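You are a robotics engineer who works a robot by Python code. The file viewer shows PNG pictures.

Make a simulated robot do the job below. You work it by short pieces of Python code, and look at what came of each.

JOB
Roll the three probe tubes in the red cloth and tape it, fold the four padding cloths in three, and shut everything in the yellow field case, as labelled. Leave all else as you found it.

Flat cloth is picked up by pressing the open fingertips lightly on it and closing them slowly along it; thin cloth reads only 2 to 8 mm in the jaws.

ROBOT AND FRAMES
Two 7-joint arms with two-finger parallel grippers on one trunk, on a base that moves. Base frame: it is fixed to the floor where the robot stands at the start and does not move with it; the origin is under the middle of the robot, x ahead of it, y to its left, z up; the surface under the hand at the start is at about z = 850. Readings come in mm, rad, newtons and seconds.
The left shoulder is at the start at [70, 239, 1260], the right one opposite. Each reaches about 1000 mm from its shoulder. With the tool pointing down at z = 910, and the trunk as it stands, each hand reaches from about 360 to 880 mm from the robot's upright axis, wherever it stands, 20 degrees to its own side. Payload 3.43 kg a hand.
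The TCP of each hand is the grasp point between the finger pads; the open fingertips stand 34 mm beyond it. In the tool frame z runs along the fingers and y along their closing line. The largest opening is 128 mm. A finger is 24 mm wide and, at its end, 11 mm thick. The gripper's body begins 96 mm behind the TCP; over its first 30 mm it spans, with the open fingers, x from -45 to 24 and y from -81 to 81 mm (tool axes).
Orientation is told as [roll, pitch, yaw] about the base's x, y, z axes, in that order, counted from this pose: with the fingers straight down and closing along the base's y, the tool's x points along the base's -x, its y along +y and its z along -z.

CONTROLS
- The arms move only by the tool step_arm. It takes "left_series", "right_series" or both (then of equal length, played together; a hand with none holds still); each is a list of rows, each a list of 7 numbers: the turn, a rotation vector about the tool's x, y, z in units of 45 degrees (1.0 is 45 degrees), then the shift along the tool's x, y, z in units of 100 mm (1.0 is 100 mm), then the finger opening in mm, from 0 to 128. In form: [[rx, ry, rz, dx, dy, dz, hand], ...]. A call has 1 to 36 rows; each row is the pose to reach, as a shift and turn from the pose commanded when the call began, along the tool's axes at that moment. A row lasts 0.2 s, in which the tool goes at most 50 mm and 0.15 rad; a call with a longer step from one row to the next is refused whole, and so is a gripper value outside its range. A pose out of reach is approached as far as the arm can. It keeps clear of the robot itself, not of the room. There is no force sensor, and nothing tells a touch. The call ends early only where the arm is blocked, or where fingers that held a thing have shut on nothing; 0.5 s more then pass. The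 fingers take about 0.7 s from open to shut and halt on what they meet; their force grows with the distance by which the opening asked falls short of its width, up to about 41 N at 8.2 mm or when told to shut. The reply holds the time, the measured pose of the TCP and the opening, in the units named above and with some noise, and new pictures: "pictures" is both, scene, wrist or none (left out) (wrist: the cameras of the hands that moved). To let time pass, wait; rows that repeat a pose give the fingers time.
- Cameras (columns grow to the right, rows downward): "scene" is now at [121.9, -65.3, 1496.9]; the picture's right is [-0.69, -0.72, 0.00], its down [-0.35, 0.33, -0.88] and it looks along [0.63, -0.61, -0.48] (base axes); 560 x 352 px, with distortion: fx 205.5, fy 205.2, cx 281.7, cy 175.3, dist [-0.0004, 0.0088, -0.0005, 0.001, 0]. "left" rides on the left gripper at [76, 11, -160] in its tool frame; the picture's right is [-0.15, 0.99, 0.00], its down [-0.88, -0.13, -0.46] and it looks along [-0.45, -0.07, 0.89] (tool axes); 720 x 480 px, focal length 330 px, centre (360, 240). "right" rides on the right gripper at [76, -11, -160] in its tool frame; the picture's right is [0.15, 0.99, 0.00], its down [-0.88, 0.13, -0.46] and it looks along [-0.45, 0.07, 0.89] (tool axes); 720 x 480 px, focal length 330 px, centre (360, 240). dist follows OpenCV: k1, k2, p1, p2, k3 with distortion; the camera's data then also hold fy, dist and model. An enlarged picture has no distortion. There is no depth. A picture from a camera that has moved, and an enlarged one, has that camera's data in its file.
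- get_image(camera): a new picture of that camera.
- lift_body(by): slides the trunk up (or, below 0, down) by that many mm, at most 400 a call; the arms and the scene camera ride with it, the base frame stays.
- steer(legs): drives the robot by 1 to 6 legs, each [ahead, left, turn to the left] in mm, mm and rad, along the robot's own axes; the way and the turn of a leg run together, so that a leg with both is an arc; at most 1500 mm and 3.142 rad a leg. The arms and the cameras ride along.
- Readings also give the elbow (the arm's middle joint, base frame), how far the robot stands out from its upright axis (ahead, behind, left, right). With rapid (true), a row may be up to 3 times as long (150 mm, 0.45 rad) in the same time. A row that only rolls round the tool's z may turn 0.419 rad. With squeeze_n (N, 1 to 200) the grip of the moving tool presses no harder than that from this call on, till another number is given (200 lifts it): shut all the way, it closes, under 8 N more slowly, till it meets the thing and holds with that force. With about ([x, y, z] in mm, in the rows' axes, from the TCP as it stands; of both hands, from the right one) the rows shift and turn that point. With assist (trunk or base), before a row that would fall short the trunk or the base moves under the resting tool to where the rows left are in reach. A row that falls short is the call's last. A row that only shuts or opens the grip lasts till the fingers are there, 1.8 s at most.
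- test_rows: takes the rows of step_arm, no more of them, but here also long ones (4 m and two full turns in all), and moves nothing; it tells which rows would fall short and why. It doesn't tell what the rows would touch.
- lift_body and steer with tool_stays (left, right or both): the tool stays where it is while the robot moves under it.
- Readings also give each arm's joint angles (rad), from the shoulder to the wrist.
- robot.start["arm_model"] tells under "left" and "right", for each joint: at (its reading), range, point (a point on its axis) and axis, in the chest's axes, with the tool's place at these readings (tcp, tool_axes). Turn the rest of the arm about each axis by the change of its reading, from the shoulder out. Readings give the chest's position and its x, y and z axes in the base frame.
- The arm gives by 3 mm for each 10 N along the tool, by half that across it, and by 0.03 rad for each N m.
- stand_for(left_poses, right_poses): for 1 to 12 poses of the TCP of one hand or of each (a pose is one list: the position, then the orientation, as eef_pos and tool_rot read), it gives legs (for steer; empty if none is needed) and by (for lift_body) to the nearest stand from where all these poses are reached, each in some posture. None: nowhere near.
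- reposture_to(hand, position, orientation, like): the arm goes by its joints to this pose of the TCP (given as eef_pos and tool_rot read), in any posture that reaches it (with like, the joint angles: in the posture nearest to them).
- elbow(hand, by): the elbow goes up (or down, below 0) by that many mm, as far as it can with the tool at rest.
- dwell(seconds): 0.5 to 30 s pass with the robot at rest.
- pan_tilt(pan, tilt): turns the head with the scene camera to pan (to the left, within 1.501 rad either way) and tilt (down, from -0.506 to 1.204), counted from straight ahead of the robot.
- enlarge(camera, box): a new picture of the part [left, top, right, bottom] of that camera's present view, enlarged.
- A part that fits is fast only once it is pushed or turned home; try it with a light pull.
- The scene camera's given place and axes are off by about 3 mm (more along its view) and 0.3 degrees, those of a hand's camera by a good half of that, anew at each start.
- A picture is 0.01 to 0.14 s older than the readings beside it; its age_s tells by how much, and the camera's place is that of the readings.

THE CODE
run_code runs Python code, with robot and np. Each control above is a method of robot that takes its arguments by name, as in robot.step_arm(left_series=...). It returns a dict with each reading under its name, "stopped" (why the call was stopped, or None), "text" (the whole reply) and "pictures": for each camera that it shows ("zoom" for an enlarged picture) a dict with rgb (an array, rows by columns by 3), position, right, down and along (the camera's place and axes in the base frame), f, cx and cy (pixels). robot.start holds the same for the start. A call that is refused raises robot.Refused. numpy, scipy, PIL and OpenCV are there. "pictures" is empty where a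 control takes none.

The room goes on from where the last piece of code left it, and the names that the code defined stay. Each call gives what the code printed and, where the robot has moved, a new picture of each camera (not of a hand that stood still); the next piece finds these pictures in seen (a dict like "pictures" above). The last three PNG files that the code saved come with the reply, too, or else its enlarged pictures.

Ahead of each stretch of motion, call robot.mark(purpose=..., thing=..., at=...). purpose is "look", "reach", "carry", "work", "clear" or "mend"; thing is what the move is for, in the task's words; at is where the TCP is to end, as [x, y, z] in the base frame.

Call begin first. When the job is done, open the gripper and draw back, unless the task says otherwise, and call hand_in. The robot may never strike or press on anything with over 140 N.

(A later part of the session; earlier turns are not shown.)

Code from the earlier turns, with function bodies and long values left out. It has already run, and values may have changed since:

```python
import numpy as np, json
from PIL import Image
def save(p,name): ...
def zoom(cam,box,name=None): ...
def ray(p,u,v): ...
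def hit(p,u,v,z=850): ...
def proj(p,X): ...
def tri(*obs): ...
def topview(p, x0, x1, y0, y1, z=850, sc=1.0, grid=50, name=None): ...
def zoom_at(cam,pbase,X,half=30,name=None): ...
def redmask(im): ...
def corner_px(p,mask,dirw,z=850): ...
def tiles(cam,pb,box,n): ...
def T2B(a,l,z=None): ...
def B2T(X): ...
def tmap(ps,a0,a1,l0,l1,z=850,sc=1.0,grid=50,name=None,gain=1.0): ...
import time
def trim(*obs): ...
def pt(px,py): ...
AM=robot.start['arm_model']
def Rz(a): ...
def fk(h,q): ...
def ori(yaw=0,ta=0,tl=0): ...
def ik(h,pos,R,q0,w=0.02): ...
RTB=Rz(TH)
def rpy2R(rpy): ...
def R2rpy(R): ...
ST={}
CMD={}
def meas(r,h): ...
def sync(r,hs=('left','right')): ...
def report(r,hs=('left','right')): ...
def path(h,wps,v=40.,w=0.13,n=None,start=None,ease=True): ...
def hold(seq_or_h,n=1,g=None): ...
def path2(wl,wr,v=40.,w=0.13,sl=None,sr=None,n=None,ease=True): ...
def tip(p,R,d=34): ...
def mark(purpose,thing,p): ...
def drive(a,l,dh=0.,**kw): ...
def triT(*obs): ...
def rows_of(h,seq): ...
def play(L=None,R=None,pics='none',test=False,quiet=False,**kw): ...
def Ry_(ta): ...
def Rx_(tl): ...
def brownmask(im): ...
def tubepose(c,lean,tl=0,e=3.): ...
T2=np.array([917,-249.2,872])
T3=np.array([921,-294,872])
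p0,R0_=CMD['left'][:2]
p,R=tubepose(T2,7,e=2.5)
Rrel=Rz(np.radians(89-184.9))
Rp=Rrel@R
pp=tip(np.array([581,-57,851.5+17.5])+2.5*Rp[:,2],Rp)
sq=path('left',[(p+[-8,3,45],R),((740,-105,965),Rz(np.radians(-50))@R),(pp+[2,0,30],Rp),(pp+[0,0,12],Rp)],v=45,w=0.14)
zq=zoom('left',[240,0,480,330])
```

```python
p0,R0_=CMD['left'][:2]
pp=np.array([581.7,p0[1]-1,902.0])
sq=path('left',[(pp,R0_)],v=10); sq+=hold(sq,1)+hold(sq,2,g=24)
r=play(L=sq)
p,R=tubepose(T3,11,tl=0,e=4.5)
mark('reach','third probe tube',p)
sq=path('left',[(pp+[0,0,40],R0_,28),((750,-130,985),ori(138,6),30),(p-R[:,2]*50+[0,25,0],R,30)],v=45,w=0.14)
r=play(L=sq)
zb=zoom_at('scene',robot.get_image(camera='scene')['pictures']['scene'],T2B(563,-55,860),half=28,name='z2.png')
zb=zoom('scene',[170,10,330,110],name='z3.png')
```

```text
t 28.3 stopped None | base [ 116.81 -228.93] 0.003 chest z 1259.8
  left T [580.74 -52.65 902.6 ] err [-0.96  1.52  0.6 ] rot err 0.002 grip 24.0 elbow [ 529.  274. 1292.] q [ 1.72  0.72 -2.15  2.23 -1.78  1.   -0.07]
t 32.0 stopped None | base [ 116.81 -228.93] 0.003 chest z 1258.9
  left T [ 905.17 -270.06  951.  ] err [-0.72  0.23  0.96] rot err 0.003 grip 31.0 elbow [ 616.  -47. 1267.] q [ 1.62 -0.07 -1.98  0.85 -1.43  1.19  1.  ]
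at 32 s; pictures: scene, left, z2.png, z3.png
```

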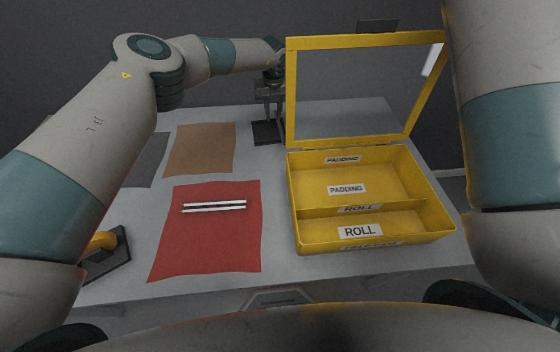

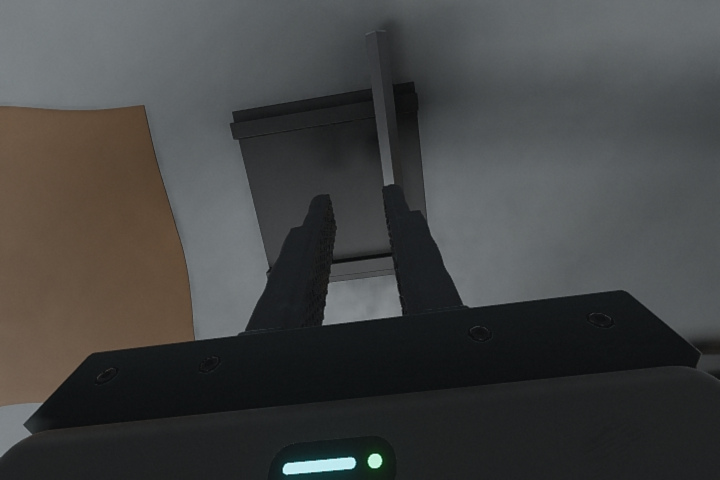

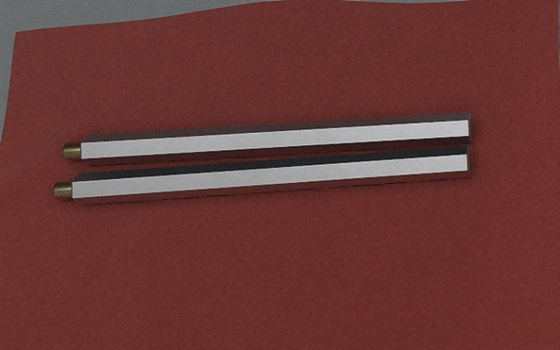

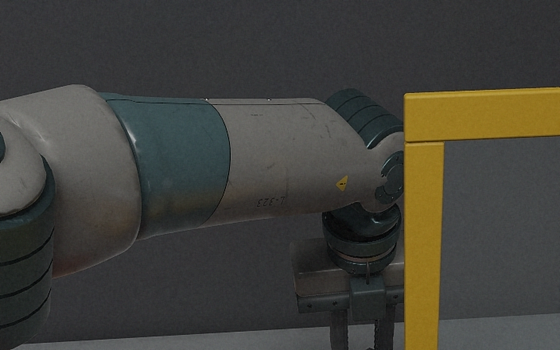

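```python
p,R=tubepose(T3,11,tl=0,e=4.5)
sq=path('left',[(p-R[:,2]*22+[0,1,0],R,32),(p,R,30)],v=25); sq+=hold(sq,1)+hold(sq,1,g=0)
r=play(L=sq,squeeze_n=25)
scn=robot.get_image(camera='scene')['pictures']['scene']
zb=zoom_at('scene',scn,T2B(563,-55,860),half=28)
tmap(zb,520,620,-180,70,z=859,sc=4,grid=10,name='t1.png',gain=1.6);
```

```text
t 35.0 stopped None | base [ 116.81 -228.93] 0.003 chest z 1258.9
  left T [ 914.56 -292.76  902.8 ] err [-0.84  1.72  1.84] rot err 0.006 grip 15.4 elbow [ 606.  -94. 1221.] q [ 1.51 -0.18 -1.98  0.61 -1.43  1.17  0.9 ]
at 35 s; pictures: scene, left, t1.png
```

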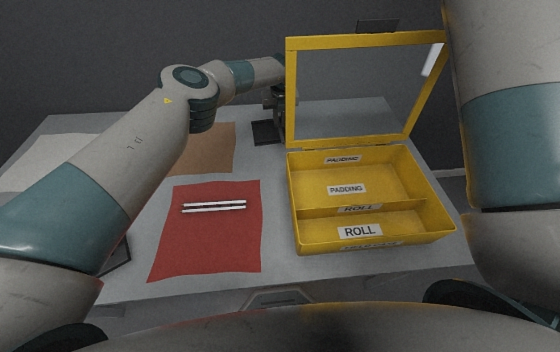

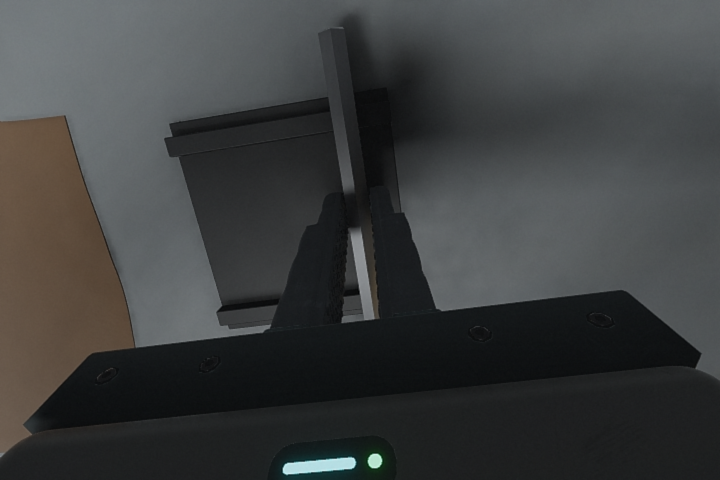

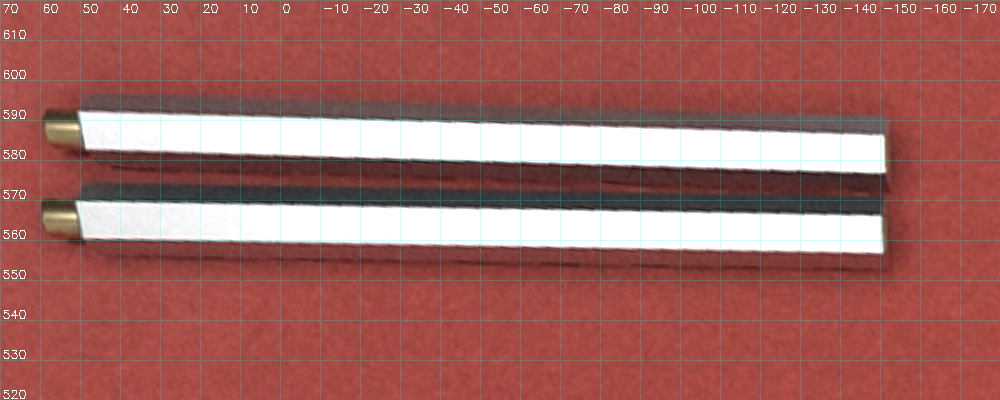

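```python
p,R=CMD['left'][:2]
Rp=Rz(np.radians(88.8-184.9))@R; pp=np.array([574.2,-52.5,902.6])
mark('carry','third probe tube',pp)
sq=path('left',[(p+[-6,22,42],R),((800,-150,965),Rz(np.radians(-35))@R),(pp+[2,0,32],Rp),(pp+[0,0,8],Rp)],v=45,w=0.14)
r=play(L=sq)
zq=zoom('left',[240,0,480,330],'z1.png')
tmap(zq,520,620,-200,20,z=868,sc=4,grid=10,name='t1.png',gain=1.4);
```

```text
t 39.4 stopped None | base [ 116.81 -228.93] 0.003 chest z 1259.6
  left T [573.48 -51.6  911.2 ] err [-0.72  0.9   0.6 ] rot err 0.0 grip 15.4 elbow [ 515.  291. 1298.] q [ 1.75  0.77 -2.17  2.25 -1.77  0.93 -0.11]
at 39 s; pictures: scene, left, z1.png, t1.png
```

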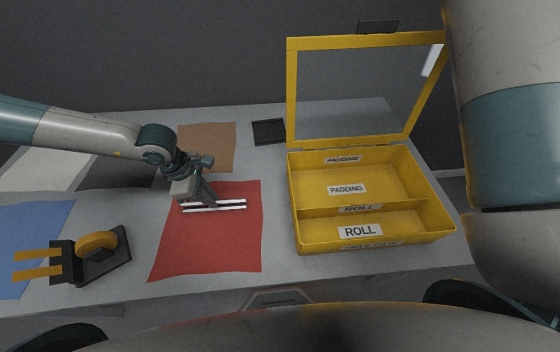

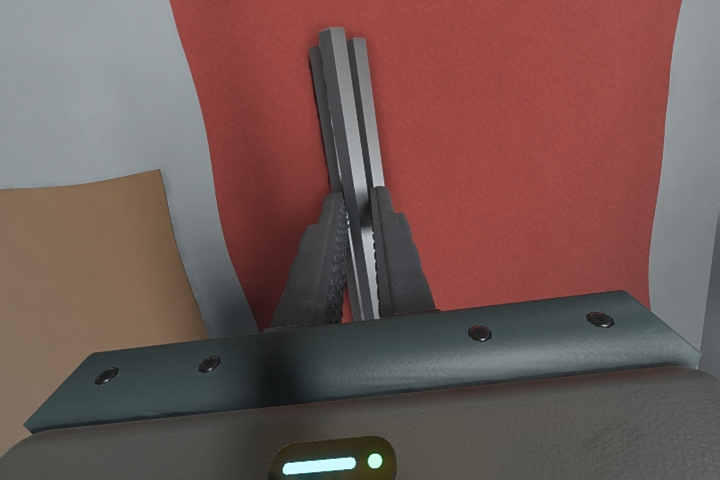

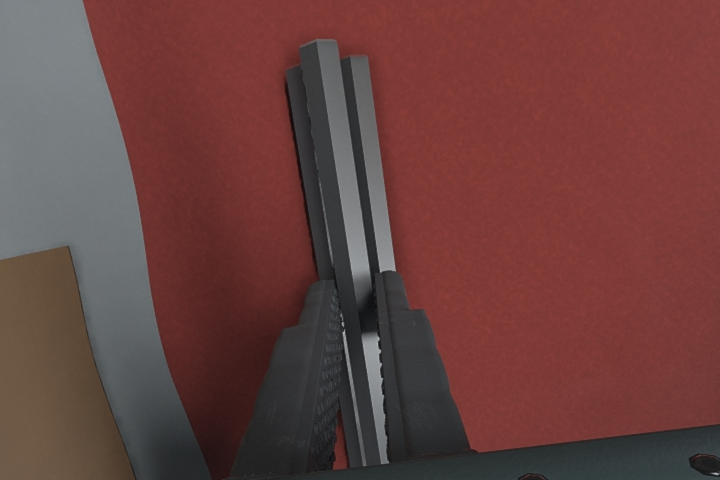

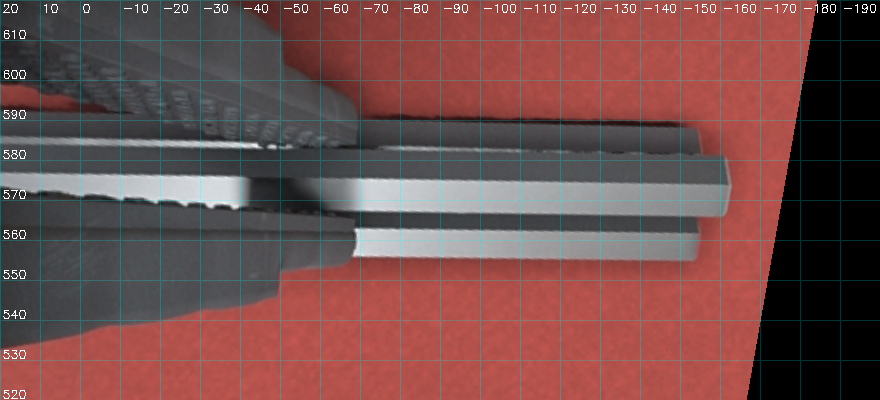

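```python
p0,R0_=CMD['left'][:2]
pp=np.array([574.0,-49.5,902.0])
sq=path('left',[(pp,R0_)],v=10); sq+=hold(sq,1)+hold(sq,2,g=25)
r=play(L=sq)
mark('clear','third probe tube',pp+[30,-10,90])
sq=path('left',[(pp+[0,0,30],R0_,26),(pp+[30,-10,90],ori(89),26)],v=40)
r=play(L=sq)
mark('reach','red cloth',(655,60,890))
r=drive(10,-55)
scn=r['pictures']['scene']
zb=zoom_at('scene',scn,T2B(563,-55,860),half=32,name='z2.png')
```

```text
t 40.6 stopped None | base [ 116.81 -228.93] 0.003 chest z 1259.6
  left T [573.27 -48.33 902.9 ] err [-0.73  1.17  0.9 ] rot err 0.0 grip 25.6 elbow [ 514.  292. 1292.] q [ 1.73  0.78 -2.18  2.25 -1.79  0.92 -0.11]
t 41.9 stopped None | base [ 116.84 -229.03] 0.003 chest z 1259.4
  left T [602.87 -58.39 992.5 ] err [-1.13  1.11  0.5 ] rot err 0.004 grip 25.6 elbow [ 535.  243. 1371.] q [ 1.93  0.64 -2.12  2.2  -1.53  1.14 -0.12]
t 44.0 stopped None | base [ 16.07 -57.39] 0.006 chest z 1259.5
  left T [495.76 116.53 992.8 ] err [0. 0. 0.] rot err 0.0 grip 25.6 elbow [ 427.  417. 1371.] q [ 1.93  0.64 -2.12  2.2  -1.53  1.14 -0.12]
  right T [ 498.86 -623.12 1344.6 ] err [0. 0. 0.] rot err 0.0 grip 128.0 elbow [ 480. -322. 1432.] q [ 1.96 -0.    1.15  1.47  1.2   2.    1.51]
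at 44 s; pictures: scene, right, left, z2.png
```

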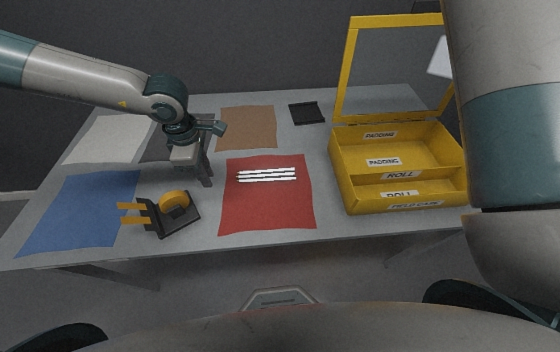

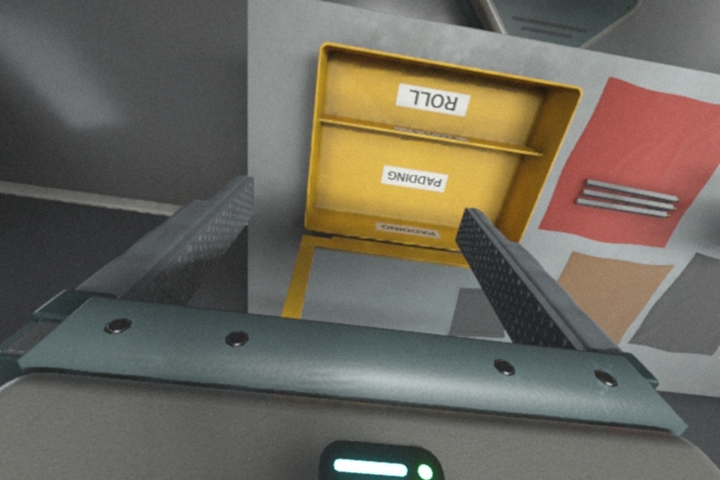

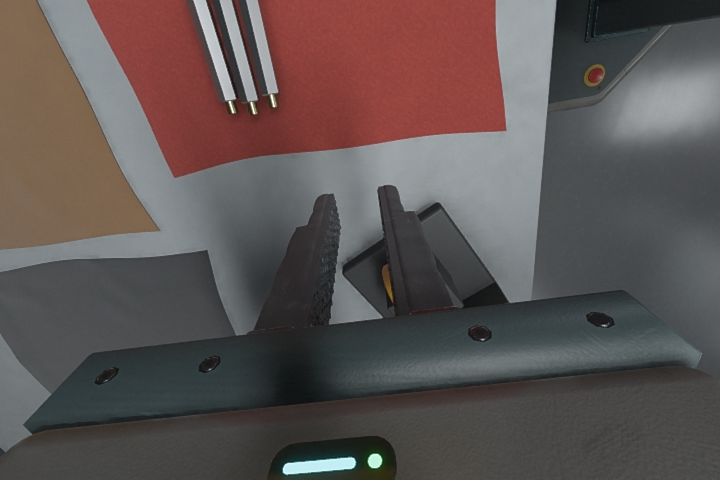

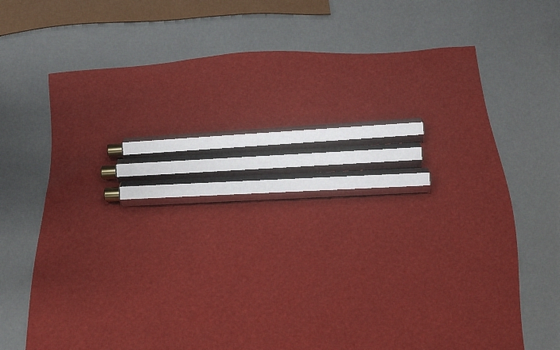

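```python
Lc=seen['left']
zq=zoom('left',[120,0,420,200],'z1.png')
tmap(zb,500,700,-220,120,z=858,sc=3,grid=20,name='t1.png',gain=1.6);
tmap(zq,500,700,-100,120,z=858,sc=4,grid=10,name='t2.png',gain=1.3);
```

```text
at 44 s; pictures: z1.png, t1.png, t2.png
```

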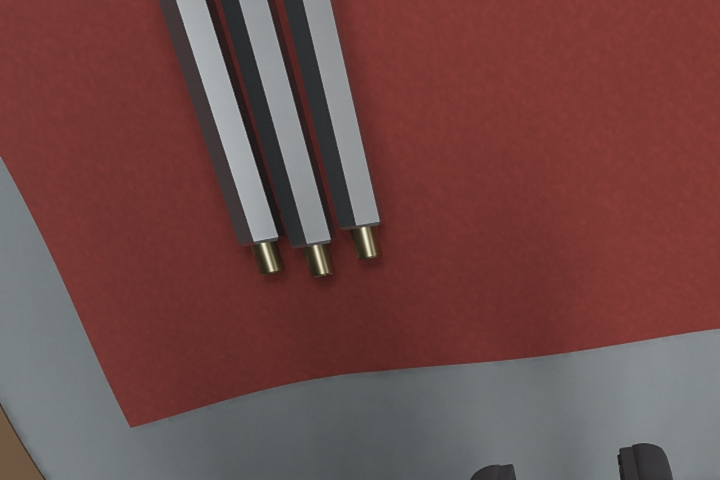

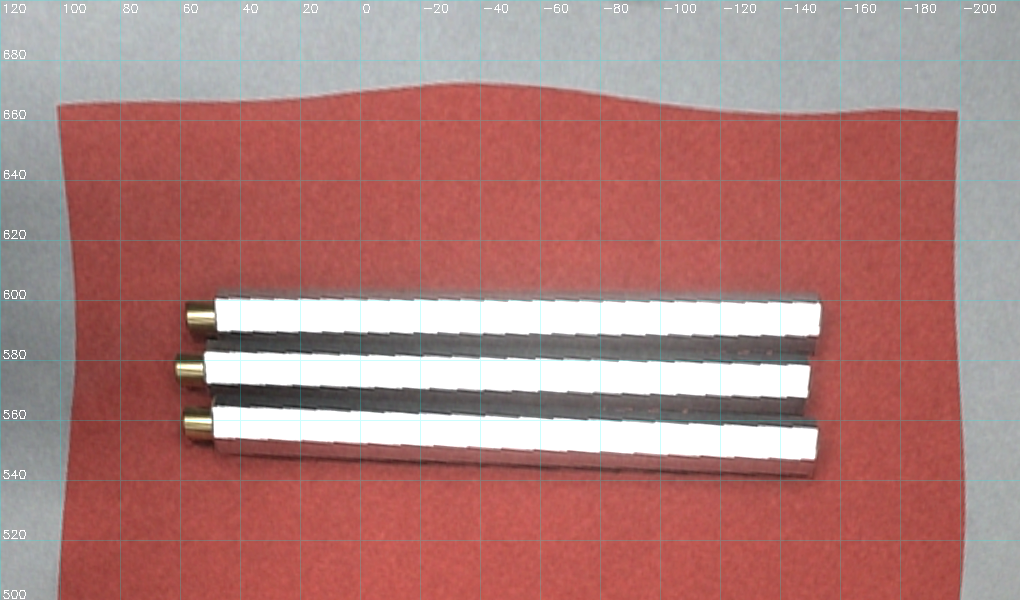

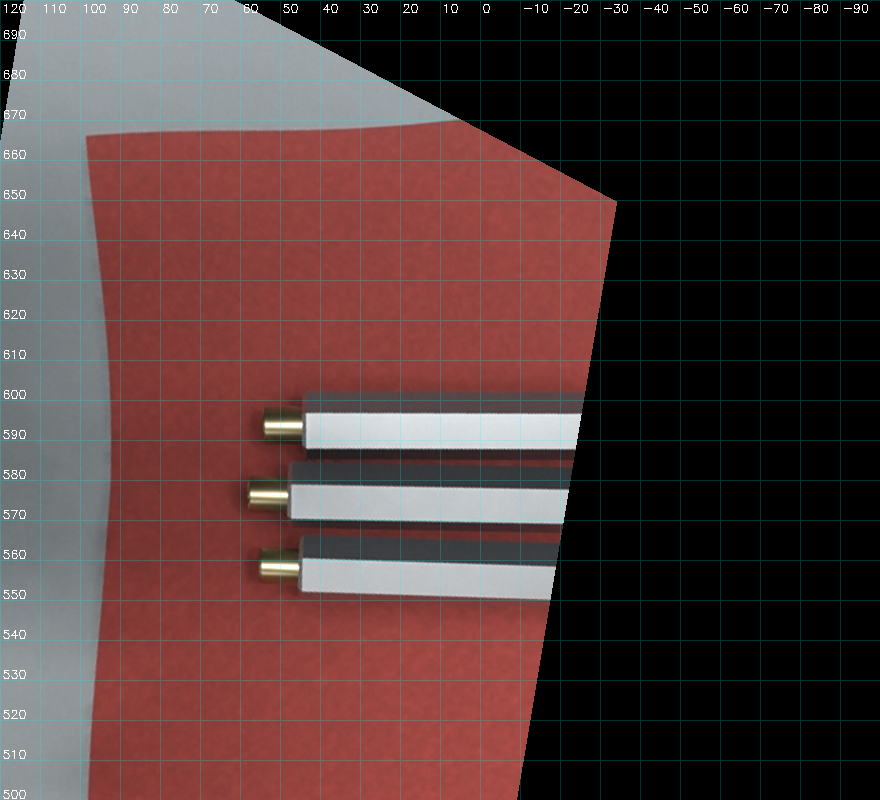

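```python
RL=ori(89); RR=ori(-91)
for half in (112,104,96):
    a,b=path2([((655,-52+half,925),RL,24)],[((520,-330,1170),ori(-50),70),((655,-52-half,925),RR,24)],v=45,w=0.14)
    print(half); play(a,b,test=True)
half=112
def both(aa,z,ta,g,half=112,lc=-52,skew=0.0):
    Ra=Ry_(ta)@RL; Rb=Ry_(ta)@RR
    return (tip((aa+skew,lc+half,z),Ra),Ra,g),(tip((aa-skew,lc-half,z),Rb),Rb,g)
W=[both(655,850,0,24),both(610,900,20,0),both(548,874,45,0),both(500,870,60,0)]
a,b=path2([w[0] for w in W],[((520,-330,1170),ori(-50),70)]+[w[1] for w in W],v=45,w=0.14)
play(a,b,test=True);
```

```text
112
17 rows: right hand would fall short: row 6, 7, 8, 9, 10, 11, 12, 13, 14, 15, 16, 17 (row 6: joint 2, 6 at its end (1 is at the shoulder); short by 38.0 mm and 0.105 rad; another posture of the arm reaches the last pose; with assist the robot looks for a place from which the rows are in reach)
104
17 rows: right hand would fall short: row 6, 7, 8, 9, 10, 11, 12, 13, 14, 15, 16, 17 (row 6: joint 2, 6 at its end (1 is at the shoulder); short by 39.0 mm and 0.105 rad; another posture of the arm reaches the last pose; with assist the robot looks for a place from which the rows are in reach)
96
17 rows: right hand would fall short: row 6, 7, 8, 9, 10, 11, 12, 13, 14, 15, 16, 17 (row 6: joint 2, 6 at its end (1 is at the shoulder); short by 39.0 mm and 0.105 rad; another posture of the arm reaches the last pose; with assist the robot looks for a place from which the rows are in reach)
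31 rows: left hand would fall short: row 29, 30, 31 (row 29: joint 3, 5 at its end (1 is at the shoulder); short by 13.0 mm and 0.07 rad; another posture of the arm reaches the last pose; with assist the robot looks for a place from which the rows are in reach)
right hand would fall short: row 7, 8, 9, 10, 11, 12, 13, 14, 15, 16, 17, 18, 19, 20, 21, 22, 23, 24, 25, 26, 27, 28, 29, 30, 31 (row 7: joint 2, 6 at its end (1 is at the shoulder); short by 33.0 mm and 0.087 rad; another posture of the arm reaches the last pose; with assist the robot looks for a place from which the rows are in reach)
at 44 s; pictures: scene
```

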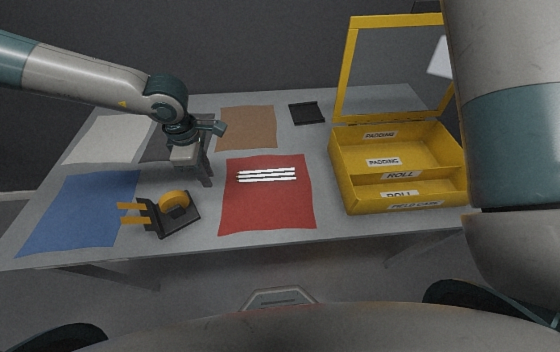

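```python
def chest(r=None):
    r=r or ST['r']; return RTB.T@np.array(r['chest position']), RTB.T@np.array(r['chest axes']).T
def fkT(h,q,ch=None):
    c,Rc=ch or chest(); p,R,pts=fk(h,q); return Rc@p+c,Rc@R,pts@Rc.T+c
def ikT(h,p,R,q0,w=0.02,ch=None):
    c,Rc=ch or chest(); q,ep,er,pts=ik(h,Rc.T@(np.array(p)-c),Rc.T@R,np.array(q0,float),w); return q,ep,er,pts@Rc.T+c
qr=np.array(ST['r']['right_joint angles']); ql=np.array(ST['r']['left_joint angles'])
print(fkT('right',qr)[0],fkT('left',ql)[0])
rng=np.random.default_rng(0)
sols=[]
for k in range(40):
    lo,hi=np.array(AM['right']['range']).T
    q,ep,er,pts=ikT('right',(655,-164,925),RR,rng.uniform(lo,hi),w=0.001)
    if ep<0.5 and er<0.01: sols.append((q,pts[3]))
for q,e in sorted(sols,key=lambda s:s[0][2]): print(q,e.round(0))
```

```text
[ 492.54 -621.75 1348.14] [491.63 117.82 995.23]
[ 1.95  0.17 -2.55  1.56 -0.99  0.75 -0.61] [ 490. -344. 1395.]
[ 1.83  0.3  -2.29  1.56  1.88 -0.95  2.66] [ 494. -395. 1348.]
[ 1.79  0.33 -2.22  1.56 -1.32  1.01 -0.46] [ 494. -406. 1333.]
[ 1.67  0.4  -2.01  1.56 -1.47  1.17 -0.43] [ 491. -431. 1288.]
[ 1.6   0.43 -1.89  1.56 -1.54  1.26 -0.42] [ 489. -440. 1264.]
[ 1.57  0.44 -1.84  1.56  1.57 -1.3   2.72] [ 488. -443. 1252.]
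[ 1.35  0.46 -1.5   1.56 -1.77  1.54 -0.45] [ 476. -451. 1176.]
[ 1.31  0.45 -1.43  1.56  1.33 -1.59  2.69] [ 473. -449. 1161.]
[ 1.18  0.42 -1.23  1.56 -1.93  1.73 -0.5 ] [ 464. -440. 1119.]
[ 1.17  0.42 -1.21  1.56  1.2  -1.75  2.64] [ 463. -438. 1114.]
[ 0.97  0.31 -0.86  1.56 -2.21  1.99 -0.64] [ 441. -397. 1043.]
[ 0.97  0.31 -0.86  1.56 -2.21  1.99 -0.64] [ 441. -397. 1043.]
[ 0.97  0.31 -0.86  1.56  0.94 -1.99  2.5 ] [ 441. -397. 1043.]
[ 0.97  0.31 -0.86  1.56  0.94 -1.99  2.5 ] [ 441. -397. 1043.]
[ 0.97  0.31 -0.86  1.56  0.94 -1.99  2.5 ] [ 441. -397. 1043.]
at 44 s; pictures: none, as the robot has not moved
```

```python
def tst(h,wps,v=48,w=0.145):
    sq=path(h,wps,v=v,w=w); n=len(sq)
    idx=np.unique(np.round(np.linspace(0,n-1,min(n,36))).astype(int)); rw=rows_of(h,sq)
    t=robot.test_rows(**{h+'_series':[rw[i] for i in idx]}); return n,t['text'][:230]
goal=((655,-164,925),RR,24)
for via in [[((600,-450,1300),ori(0,60)),((600,-250,1100),ori(-45,40))],
            [((620,-450,1250),ori(0,80)),((620,-230,1100),ori(-45,50))],
            [((600,-400,1150),ori(0,60)),((620,-200,1020),ori(-45,40))],
            [((560,-600,1100),ori(0,30)),((600,-400,1050),ori(-20,60)),((640,-200,1000),ori(-60,30))],
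            [((560,-500,1100),ori(-20,0)),((640,-200,1000),ori(-60,0))],
            [((600,-500,1250),ori(0,60,40)),((620,-250,1100),ori(-45,20,50))],
            ]:
    print(tst('right',via+[goal]))
qg,ep,er,_=ikT('right',(480,-300,1250),ori(-60),[1.9,0.5,-2.0,1.9,-1.4,1.3,-0.5]); print(qg,ep,er)
for u in np.linspace(0,1,11):
    p,R,pts=fkT('right',qr+(qg-qr)*u); print(p.round(0),R[:,2],pts[3].round(0))
```

```text
(26, "right hand would fall short: row 12, 13, 14, 15, 16, 17, 18, 19, 20, 21, 22, 23, 24, 25, 26 (row 12: the arm would meet the robot's body; short by 21.0 mm and 0.07 rad; another posture of the arm reaches the last pose; with assist")
(27, "right hand would fall short: row 13, 14, 15, 16, 17, 18, 19, 20, 21, 22, 23, 24, 25, 26, 27 (row 13: the arm would meet the robot's body; short by 10.0 mm and 0.035 rad; another posture of the arm reaches the last pose; with assis")
(23, "right hand would fall short: row 9, 10, 11, 12, 13, 14, 15, 16, 17, 18, 19, 20, 21, 22, 23 (row 9: the arm would meet the robot's body; short by 4.0 mm and 0.0 rad; another posture of the arm reaches the last pose; with assist the")
(28, "right hand would fall short: row 15, 16, 17, 18, 19, 20, 21, 22, 23, 24, 25, 26, 27, 28 (row 15: the arm would meet the robot's body; short by 34.0 mm and 0.122 rad; another posture of the arm reaches the last pose; with assist th")
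(22, "right hand would fall short: row 12, 13, 14, 15, 16, 17, 18, 19, 20, 21, 22 (row 12: the arm would meet the robot's body; short by 24.0 mm and 0.035 rad; another posture of the arm reaches the last pose; with assist the robot look")
(30, "right hand would fall short: row 22, 23, 24, 25, 26, 27, 28, 29, 30 (row 22: the arm would meet the robot's body; short by 6.0 mm and 0.035 rad; another posture of the arm reaches the last pose; with assist the robot looks for a p")
[ 2.24  0.87 -1.77  2.07 -1.05  1.65 -0.91] 0.010004576014543982 5.3688233527374885e-05
[ 493. -622. 1348.] [ 0.01 -0.   -1.  ] [ 478. -319. 1434.]
[ 361. -651. 1433.] [-0.18 -0.18 -0.97] [ 466. -351. 1451.]
[ 239. -618. 1508.] [-0.38 -0.23 -0.9 ] [ 453. -381. 1465.]
[ 149. -534. 1561.] [-0.54 -0.14 -0.83] [ 439. -409. 1475.]
[ 109. -422. 1587.] [-0.61  0.02 -0.79] [ 425. -436. 1482.]
[ 122. -311. 1581.] [-0.58  0.19 -0.79] [ 410. -462. 1485.]
[ 179. -224. 1548.] [-0.47  0.31 -0.83] [ 396. -488. 1484.]
[ 264. -179. 1491.] [-0.31  0.35 -0.88] [ 381. -515. 1480.]
[ 355. -181. 1418.] [-0.16  0.3  -0.94] [ 365. -542. 1471.]
[ 431. -225. 1336.] [-0.05  0.17 -0.98] [ 347. -570. 1459.]
[ 480. -300. 1250.] [ 0. -0. -1.] [ 327. -598. 1442.]
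at 44 s; pictures: scene
```

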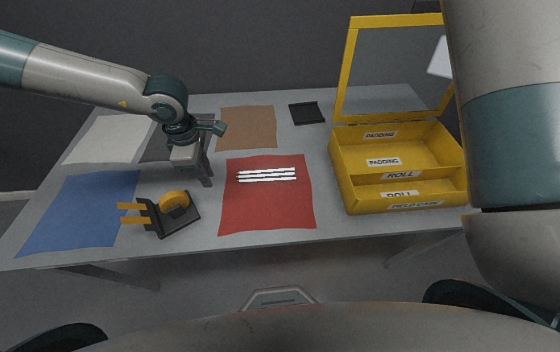

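```python
pg=np.array([470,-270,1300.]); Rg=ori(-50)
qg,ep,er,pts=ikT('right',pg,Rg,[2.2,0.7,-1.8,2.0,-1.0,1.6,-0.9]); print(qg,ep,er,pts[3])
mark('reach','red cloth',(655,-164,890))
try:
    r=robot.reposture_to(hand='right',position=[float(x) for x in RTB@pg],orientation=[float(x) for x in R2rpy(RTB@Rg)],like=[float(x) for x in qg])
    sync(r,('right',)); report(r)
except robot.Refused as e: print('refused',e)
```

```text
[ 2.3   0.79 -1.72  2.   -0.95  1.7  -1.05] 0.002758498195845189 1.6816756069411305e-05 [ 331.93 -572.33 1474.22]
refused it found no way there; nothing moved
at 44 s; pictures: scene
```

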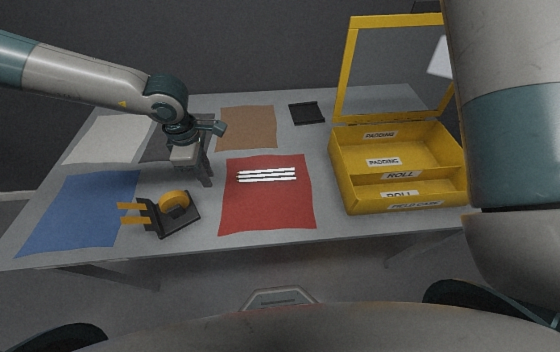

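```python
def arm_spheres(h,q,ch=None):
    p,R,pts=fkT(h,q,ch); S=[]
    for u in np.linspace(0.3,1,4): S.append((*(pts[1]+(pts[3]-pts[1])*u),62))
    for u in np.linspace(0.25,1,4): S.append((*(pts[3]+(pts[5]-pts[3])*u),52))
    for t,rad in [((0,0,-180),48),((-10,55,-115),42),((-10,-55,-115),42),((80,0,-160),35),((0,0,-40),28),((0,0,18),24)]: S.append((*(p+R@np.array(t,float)),rad))
    return np.array(S),p,R
def boxd(X,lo,hi): return np.linalg.norm(np.maximum(np.maximum(np.array(lo)-X,X-np.array(hi)),0),axis=-1)
def lidd(X):
    u=np.array([58,0,338.]); Ln=np.linalg.norm(u); u/=Ln; n=np.array([u[2],0,-u[0]]); D=X-np.array([700,0,962.])
    Y=np.stack([D@n,X[...,1],D@u],-1); return boxd(Y,(-3,-700,-5),(20,-295,Ln))
def room_clear(S):
    X=S[:,:3]; d=np.minimum(lidd(X),boxd(X,(395,-697,850),(695,-297,960)))
    return (d-S[:,3]).min()
def body_clear(S):
    c,_=chest(); X=S[2:,:3]
    d=np.minimum(boxd(X,c+[-120,-170,-500],c+[140,170,80]),np.linalg.norm(X-(c+[60,0,230]),axis=1)-150)
    return (d-S[2:,3]).min()
def leg_eval(h,qa,qb,n=9):
    P=[];cl=[];bc=[]
    for u in np.linspace(0,1,n):
        S,p,R=arm_spheres(h,qa+(qb-qa)*u); P.append(p); cl.append(room_clear(S)); bc.append(body_clear(S))
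    P=np.array(P); d=P[-1]-P[0]; t=np.clip((P-P[0])@d/(d@d),0,1)
    dev=np.linalg.norm(P-P[0]-t[:,None]*d,axis=1).max(); sink=min(P[0,2],P[-1,2])-P[:,2].min()
    return dev,sink,min(cl),min(bc),np.linalg.norm(np.diff(P,axis=0),axis=1).sum(),P
pg=np.array([600,-190,1030.]); Rg=ori(-80)
qg,ep,er,pts=ikT('right',pg,Rg,[1.9,0.5,-2.0,1.7,-1.3,1.2,-0.5]); print(qg,ep,pts[3])
from scipy.optimize import minimize
lo,hi=np.array(AM['right']['range']).T
def cost(qm):
    c=0
    for a,b in ((qr,qm),(qm,qg)):
        dev,sink,cl,bc,ln,P=leg_eval('right',a,b,7)
        c+=ln/400+np.linalg.norm(b-a)*0.5+max(0,dev-150)/15+max(0,sink-25)/10+max(0,55-cl)/8+max(0,40-bc)/10
    return c+10*np.maximum(0,np.maximum(lo+0.1-qm,qm-hi+0.1)).sum()
t0=time.time()
res=minimize(cost,np.array([1.35,0.4,-0.3,1.7,-0.1,1.85,0.5]),method='Powell',options=dict(maxfev=900,xtol=0.02,ftol=1e-3))
qm=res.x; print(res.fun,qm,time.time()-t0)
for a,b in ((qr,qm),(qm,qg)):
    e=leg_eval('right',a,b,11); print(np.array(e[:5])); print(e[5].round(0))
```

```text
[ 1.91  0.52 -2.04  1.83 -1.35  1.22 -0.54] 0.0017918889632499884 [ 456.85 -476.34 1374.67]
5.745112393729206 [ 1.06 -0.06 -0.42  2.16 -0.49  1.91  0.41] 1.5573160648345947
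[149.61   0.    63.12  55.48 679.67]
[[ 493. -622. 1348.]
 [ 434. -620. 1361.]
 [ 384. -598. 1383.]
 [ 346. -558. 1408.]
 [ 320. -504. 1427.]
 [ 304. -439. 1437.]
 [ 295. -369. 1432.]
 [ 289. -298. 1413.]
 [ 282. -231. 1379.]
 [ 272. -172. 1333.]
 [ 255. -123. 1280.]]
[153.15   0.    63.12  55.48 579.26]
[[ 255. -123. 1280.]
 [ 255.  -87. 1275.]
 [ 262.  -54. 1259.]
 [ 277.  -26. 1232.]
 [ 302.   -7. 1198.]
 [ 338.   -1. 1160.]
 [ 383.   -8. 1122.]
 [ 436.  -31. 1088.]
 [ 492.  -69. 1060.]
 [ 548. -123. 1040.]
 [ 600. -190. 1030.]]
at 44 s; pictures: none, as the robot has not moved
```

```python
SL,_,_=arm_spheres('left',ql)
_bc=body_clear
def body_clear2(S):
    d=np.linalg.norm(S[:,None,:3]-SL[None,:,:3],axis=-1)-S[:,None,3]-SL[None,:,3]
    return min(_bc(S)-25,d.min())
def leg_eval(h,qa,qb,n=9):
    P=[];cl=[];bc=[]
    for u in np.linspace(0,1,n):
        S,p,R=arm_spheres(h,qa+(qb-qa)*u); P.append(p); cl.append(room_clear(S)); bc.append(body_clear2(S))
    P=np.array(P); d=P[-1]-P[0]; t=np.clip((P-P[0])@d/(d@d),0,1)
    dev=np.linalg.norm(P-P[0]-t[:,None]*d,axis=1).max(); sink=min(P[0,2],P[-1,2])-P[:,2].min()
    return dev,sink,min(cl),min(bc),np.linalg.norm(np.diff(P,axis=0),axis=1).sum(),P
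def cost(qm):
    c=0
    for a,b in ((qr,qm),(qm,qg)):
        dev,sink,cl,bc,ln,P=leg_eval('right',a,b,8)
        c+=ln/400+np.linalg.norm(b-a)*0.5+max(0,dev-165)/15+max(0,sink-25)/10+max(0,55-cl)/8+max(0,50-bc)/10
    return c+10*np.maximum(0,np.maximum(lo+0.08-qm,qm-hi+0.08)).sum()
pg=np.array([600,-200,1050.]); Rg=ori(-70)
qg,ep,er,pts=ikT('right',pg,Rg,[1.7,0.5,-1.7,1.7,-1.3,1.4,-0.5]); print(qg,ep,pts[3])
out=[]
for k in range(14):
    x0=np.array([1.35,0.4,-0.3,1.6,-0.1,1.8,0.5])+rng.normal(size=7)*[0.2,0.3,0.4,0.35,0.3,0.1,0.1]
    res=minimize(cost,x0,method='Nelder-Mead',options=dict(maxfev=900,xatol=0.01,fatol=1e-3,initial_simplex=np.vstack([x0,x0+0.2*np.eye(7)])))
    out.append((res.fun,res.x))
out.sort(key=lambda o:o[0])
for f,x in out[:5]: print(round(f,2),x)
qm=out[0][1]
for a,b in ((qr,qm),(qm,qg)):
    e=leg_eval('right',a,b,11); print(np.array(e[:5])); print(e[5].round(0)[::2])
print(fkT('right',qm))
```

```text
[ 1.75  0.59 -1.76  1.83 -1.45  1.45 -0.7 ] 0.002500647548026539 [ 454.98 -503.21 1322.33]
5.16 [ 0.99  0.46 -0.23  1.74  0.05  1.93  0.51]
5.17 [ 1.01  0.37 -0.17  1.73 -0.13  1.93  0.57]
5.17 [ 1.02  0.4  -0.35  1.72  0.07  1.93  0.53]
5.17 [ 1.    0.46 -0.29  1.8   0.09  1.93  0.4 ]
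5.18 [ 1.01  0.44 -0.19  1.74 -0.01  1.93  0.8 ]
[168.6    0.    55.16 161.69 517.45]
[[ 493. -622. 1348.]
 [ 393. -649. 1363.]
 [ 330. -618. 1407.]
 [ 320. -541. 1443.]
 [ 351. -439. 1434.]
 [ 389. -338. 1360.]]
[167.87   0.    55.16  78.63 560.3 ]
[[ 389. -338. 1360.]
 [ 403. -217. 1340.]
 [ 426. -133. 1273.]
 [ 469. -102. 1184.]
 [ 530. -128. 1102.]
 [ 600. -200. 1050.]]
(array([ 389.14, -338.07, 1360.18]), array([[ 0.23,  0.1 , -0.97],
       [ 0.77,  0.59,  0.24],
       [ 0.59, -0.8 ,  0.06]]), array([[  85.31, -216.44, 1260.34],
       [  85.67, -292.53, 1260.51],
       [ 182.51, -349.3 , 1198.07],
       [ 428.68, -475.08, 1077.16],
       [ 507.94, -458.28, 1155.22],
       [ 617.76, -394.82, 1345.69],
       [ 564.48, -381.58, 1349.07]]))
at 44 s; pictures: none, as the robot has not moved
```

```python
res_all={}
for yaw in (20,60):
    pg=np.array([600,-200,1050.]); Rg=ori(yaw)
    qg,ep,er,pts=ikT('right',pg,Rg,[1.75,0.55,-1.8,1.8,1.7,-1.4,0.3]); print(yaw,qg,ep,pts[3])
    out=[]
    for k in range(14):
        x0=np.array([1.2,0.4,-0.3,1.5,1.2,0.3,0.8])+rng.normal(size=7)*[0.3,0.3,0.7,0.4,0.8,1.2,0.3]
        res=minimize(cost,x0,method='Nelder-Mead',options=dict(maxfev=800,xatol=0.01,fatol=1e-3,initial_simplex=np.vstack([x0,x0+0.25*np.eye(7)])))
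        out.append((res.fun,res.x))
    out.sort(key=lambda o:o[0])
    for f,x in out[:4]: print(round(f,2),x)
    qm=out[0][1]; res_all[yaw]=(qm,qg,pg,Rg)
    for a,b in ((qr,qm),(qm,qg)):
        e=leg_eval('right',a,b,11); print(np.array(e[:5])); print(e[5].round(0)[::2])
    print(fkT('right',qm))
```

```text
20 [ 1.8   0.58 -1.83  1.83  1.73 -1.4   0.86] 0.00704435436913865 [ 453.67 -500.16 1338.35]
7.12 [ 0.8  -0.31 -0.42  1.05  0.15  1.2   0.72]
7.15 [ 0.76 -0.31 -0.36  1.17 -0.03  1.07  1.36]
7.91 [ 0.98 -0.32 -0.46  0.85  0.28  1.39  0.02]
8.44 [ 0.99 -0.33 -0.53  0.72  0.39  1.47  2.19]
[167.8    0.    51.31  73.22 827.06]
[[ 493. -622. 1348.]
 [ 482. -629. 1396.]
 [ 522. -567. 1466.]
 [ 606. -424. 1497.]
 [ 683. -216. 1447.]
 [ 693.   18. 1313.]]
[163.75   0.    63.15  73.12 784.55]
[[ 693.   18. 1313.]
 [ 734.   83. 1398.]
 [ 744.  159. 1378.]
 [ 737.  158. 1256.]
 [ 700.   22. 1113.]
 [ 600. -200. 1050.]]
(array([ 693.21,   17.76, 1313.43]), array([[ 0.28, -0.96,  0.06],
       [ 0.96,  0.28, -0.01],
       [-0.01,  0.06,  1.  ]]), array([[  85.31, -216.44, 1260.34],
       [  85.67, -292.53, 1260.52],
       [ 173.77, -253.53, 1175.57],
       [ 397.15, -149.46, 1001.46],
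       [ 494.89,  -93.86, 1004.98],
       [ 679.83,   19.53, 1077.81],
       [ 682.96,   19.13, 1132.72]]))
60 [ 1.77  0.59 -1.79  1.83  1.71 -1.43  0.17] 0.001477943180539905 [ 454.37 -501.87 1330.04]
7.83 [ 1.11 -0.32 -0.1   0.78 -0.15  1.34  1.41]
9.4 [ 1.12  1.83 -1.39  2.54  1.55  2.01  0.47]
9.64 [ 1.76 -0.32  0.41  0.12 -0.11  1.48  2.33]
10.56 [ 0.18  1.11 -0.59  2.34  2.2   1.49 -0.04]
[172.44   0.    54.03  87.78 790.98]
[[ 493. -622. 1348.]
 [ 482. -625. 1403.]
 [ 516. -571. 1485.]
 [ 594. -445. 1544.]
 [ 687. -255. 1530.]
 [ 744.  -34. 1422.]]
[165.8    0.    67.04  87.78 910.55]
[[ 744.  -34. 1422.]
 [ 778.  -18. 1541.]
 [ 793.   59. 1551.]
 [ 793.  108. 1413.]
 [ 744.   18. 1194.]
 [ 600. -200. 1050.]]
(array([ 744.  ,  -33.97, 1422.4 ]), array([[-0.12, -0.98, -0.12],
       [ 0.99, -0.13,  0.06],
       [-0.07, -0.12,  0.99]]), array([[  85.31, -216.44, 1260.34],
       [  85.67, -292.53, 1260.51],
       [ 194.51, -251.59, 1205.95],
       [ 462.24, -152.69, 1108.08],
       [ 568.35, -115.61, 1112.92],
       [ 773.25,  -47.39, 1188.59],
       [ 766.44,  -44.27, 1243.08]]))
at 44 s; pictures: none, as the robot has not moved
```

```python
def repost(h,p,R,q):
    r=robot.reposture_to(hand=h,position=[float(x) for x in RTB@np.array(p)],orientation=[float(x) for x in R2rpy(RTB@R)],like=[float(x) for x in q])
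    sync(r,(h,)); report(r,(h,)); return r
qm=np.array([1.02,0.45,-0.25,1.74,0.05,1.92,0.51])
pg=np.array([600,-205,1050.]); Rg=ori(-70)
qg,ep,er,pts=ikT('right',pg,Rg,[1.7,0.5,-1.7,1.7,-1.3,1.4,-0.5])
for a,b in ((qr,qm),(qm,qg)): print(np.array(leg_eval('right',a,b,15)[:5]))
pm,Rm,_=fkT('right',qm)
try:
    r=repost('right',pm,Rm,qm)
    q1=np.array(r['right_joint angles']); e=leg_eval('right',q1,qg,15); print(np.array(e[:5]))
    if e[2]>35 and e[3]>40: r=repost('right',pg,Rg,qg)
except robot.Refused as e: print('refused',e)
```

```text
[170.05   0.    62.52 161.69 525.59]
[167.47   0.    62.52  78.49 561.45]
refused it found no way there; nothing moved
at 44 s; pictures: scene
```

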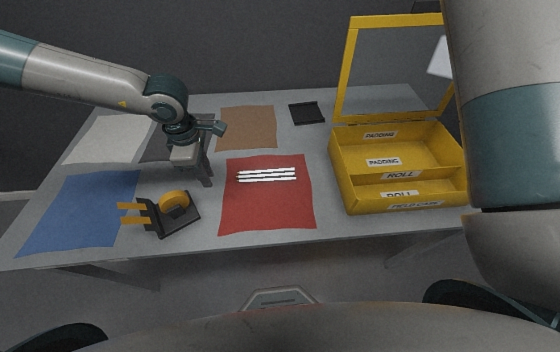

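```python
def test1(h,seq):
    t=robot.test_rows(**{h+'_series':rows_of(h,[(np.array(p,float),R,60.) for p,R in seq])}); return t['text']
print(test1('right',[(pm,Rm)]))
print(test1('right',[fkT('right',qr+(qm-qr)*u)[:2] for u in np.linspace(0.1,1,10)]))
print(test1('right',[fkT('right',qr+(qm-qr)*u)[:2] for u in np.linspace(0.1,1,10)]+[fkT('right',qm+(qg-qm)*u)[:2] for u in np.linspace(0.1,1,10)]))
print(R2rpy(RTB@Rm), RTB@pm)
```

```text
right hand would fall short: row 1 (row 1: the arm would meet the robot's body; short by 107.0 mm and 0.663 rad; another posture of the arm reaches the last pose; with assist the robot looks for a place from which the rows are in reach)
every row is in reach
every row is in reach
[-1.63  0.63 -2.11] [ 281.88 -424.43 1366.5 ]
at 44 s; pictures: scene
```

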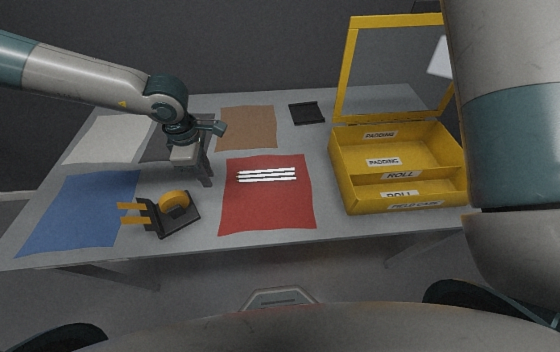

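```python
wr=[(*fkT('right',qr+(qm-qr)*u)[:2],None) for u in np.linspace(0.125,1,8)]+[(*fkT('right',qm+(qg-qm)*u)[:2],None) for u in np.linspace(0.125,0.875,7)]
wr=[(p,R,g) for (p,R,_),g in zip(wr,np.linspace(122,35,15))]
Lp,Rp_=both(658,885,0,24)
b=path('right',wr+[((630,-180,985),ori(-84),28),Rp_],v=48,w=0.145)
a=path('left',[((600,85,975),RL,24),Lp],v=45)
a=hold('left',len(b)-len(a))+a
t=play(a,b,test=True)
```

```text
33 rows: every row is in reach
at 44 s; pictures: scene
```

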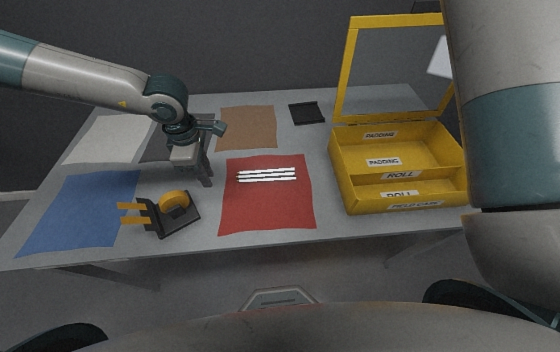

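```python
mark('reach','far edge of the red cloth',Rp_[0]-[0,0,35])
r=play(a,b)
```

```text
t 51.8 stopped None | base [ 16.22 -57.56] 0.004 chest z 1259.9
  left T [658.83  59.28 918.5 ] err [ 0.83 -0.72 -0.5 ] rot err 0.003 grip 25.6 elbow [ 490.  320. 1301.] q [ 1.71  0.39 -2.08  1.57 -1.44  1.11 -0.47]
  right T [ 658.44 -164.93  919.  ] err [ 0.44 -0.93 -0.  ] rot err 0.003 grip 25.0 elbow [ 475. -452. 1164.] q [ 1.32  0.45 -1.45  1.57 -1.8   1.58 -0.45]
at 52 s; pictures: scene, right, left
```

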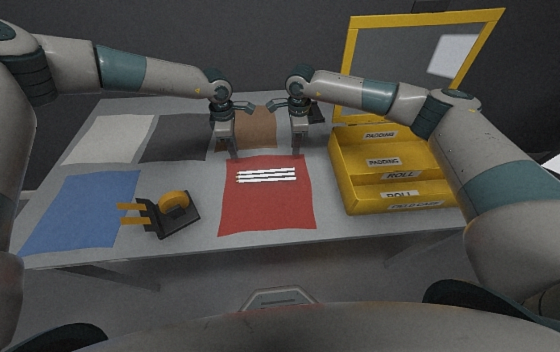

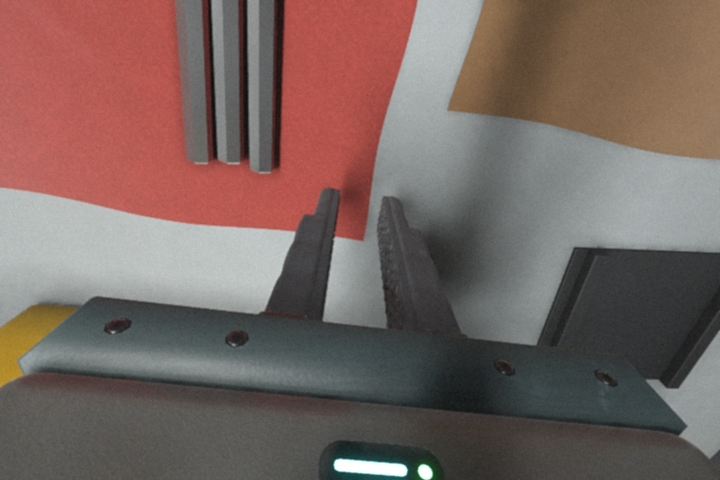

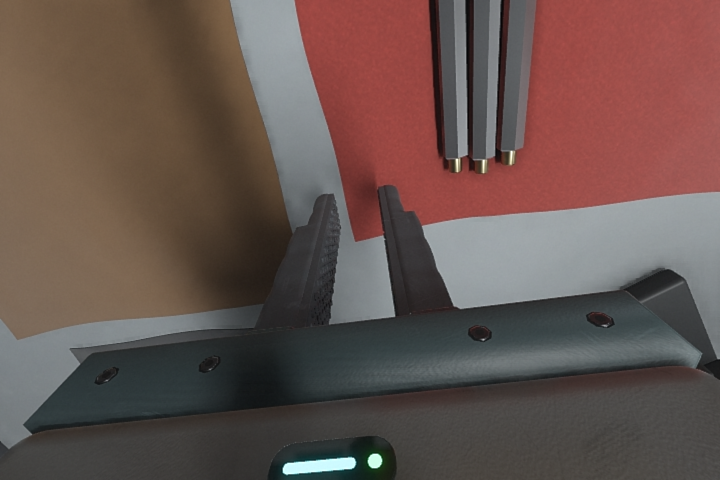

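```python
def hmap(a0,a1,l0,l1,z=851.5,sc=3,grid=10,name='t1.png',gain=1.0,hs=('left','right')):
    ps=[robot.get_image(camera=h)['pictures'][h] for h in hs]
    out=[]
    for p in ps:
        tmap(p,a0,a1,l0,l1,z=z,sc=sc,grid=grid,name='_tmp.png',gain=gain); out.append(np.array(Image.open('_tmp.png')))
    import os; os.remove('_tmp.png')
    Image.fromarray(np.vstack(out)).save(name); return ps
ps=hmap(560,700,-220,120,sc=3.5)
```

```text
at 52 s; pictures: t1.png
```

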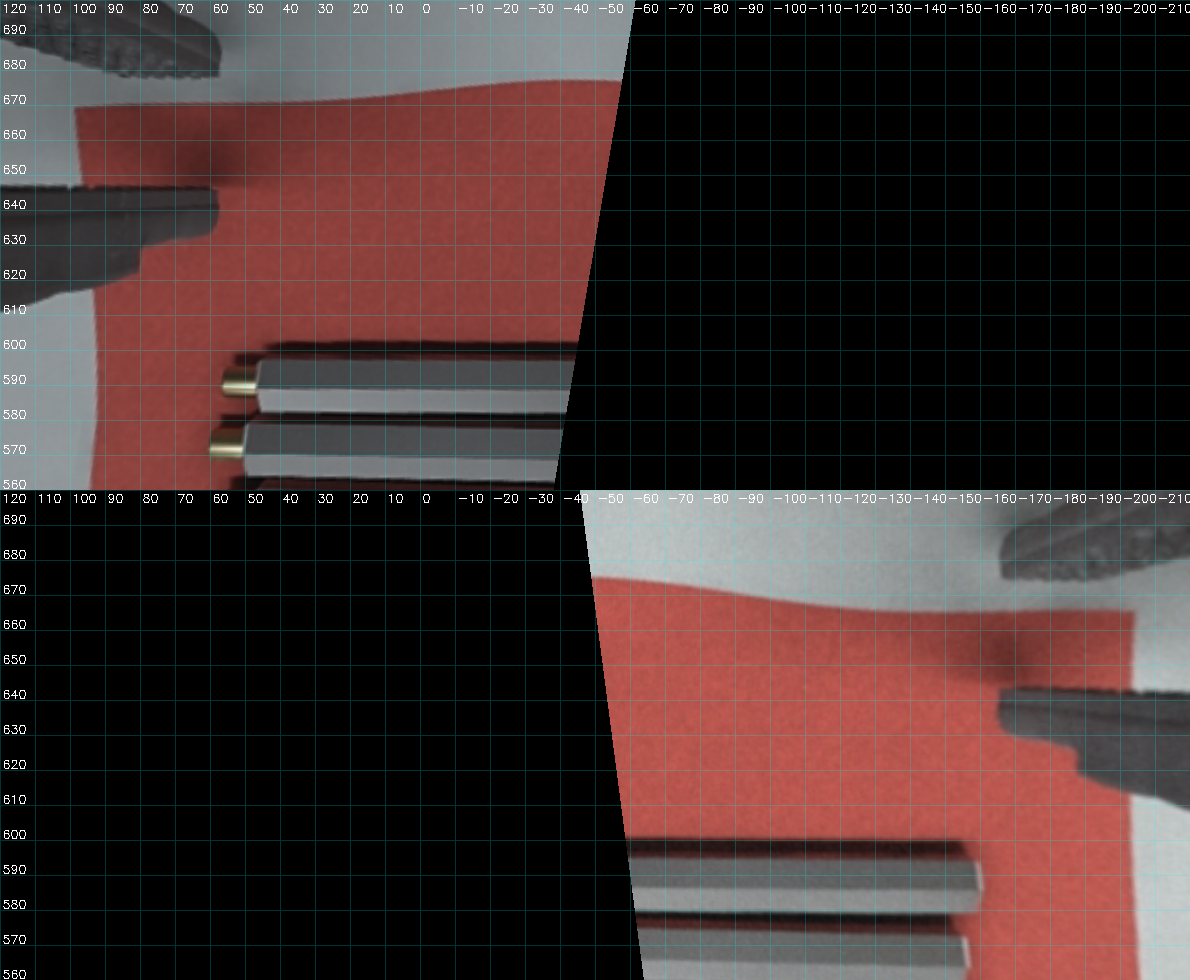

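```python
Lp,Rp_=both(650.7,849.5,0,24,skew=1.0)
a,b=path2([(Lp[0]+[0,0,8],RL,24),Lp],[(Rp_[0]+[0,0,8],RR,24),Rp_],v=12)
r=play(a,b,squeeze_n=200)
```

```text
t 53.4 stopped None | base [ 16.22 -57.56] 0.004 chest z 1260.0
  left T [652.44  58.7  884.8 ] err [ 0.74 -1.3   1.3 ] rot err 0.003 grip 23.4 elbow [ 492.  316. 1279.] q [ 1.66  0.38 -2.09  1.57 -1.48  1.08 -0.45]
  right T [ 649.53 -164.67  884.7 ] err [-0.17 -0.67  1.2 ] rot err 0.002 grip 25.0 elbow [ 469. -453. 1145.] q [ 1.27  0.45 -1.48  1.58 -1.84  1.53 -0.44]
at 53 s; pictures: scene, right, left
```

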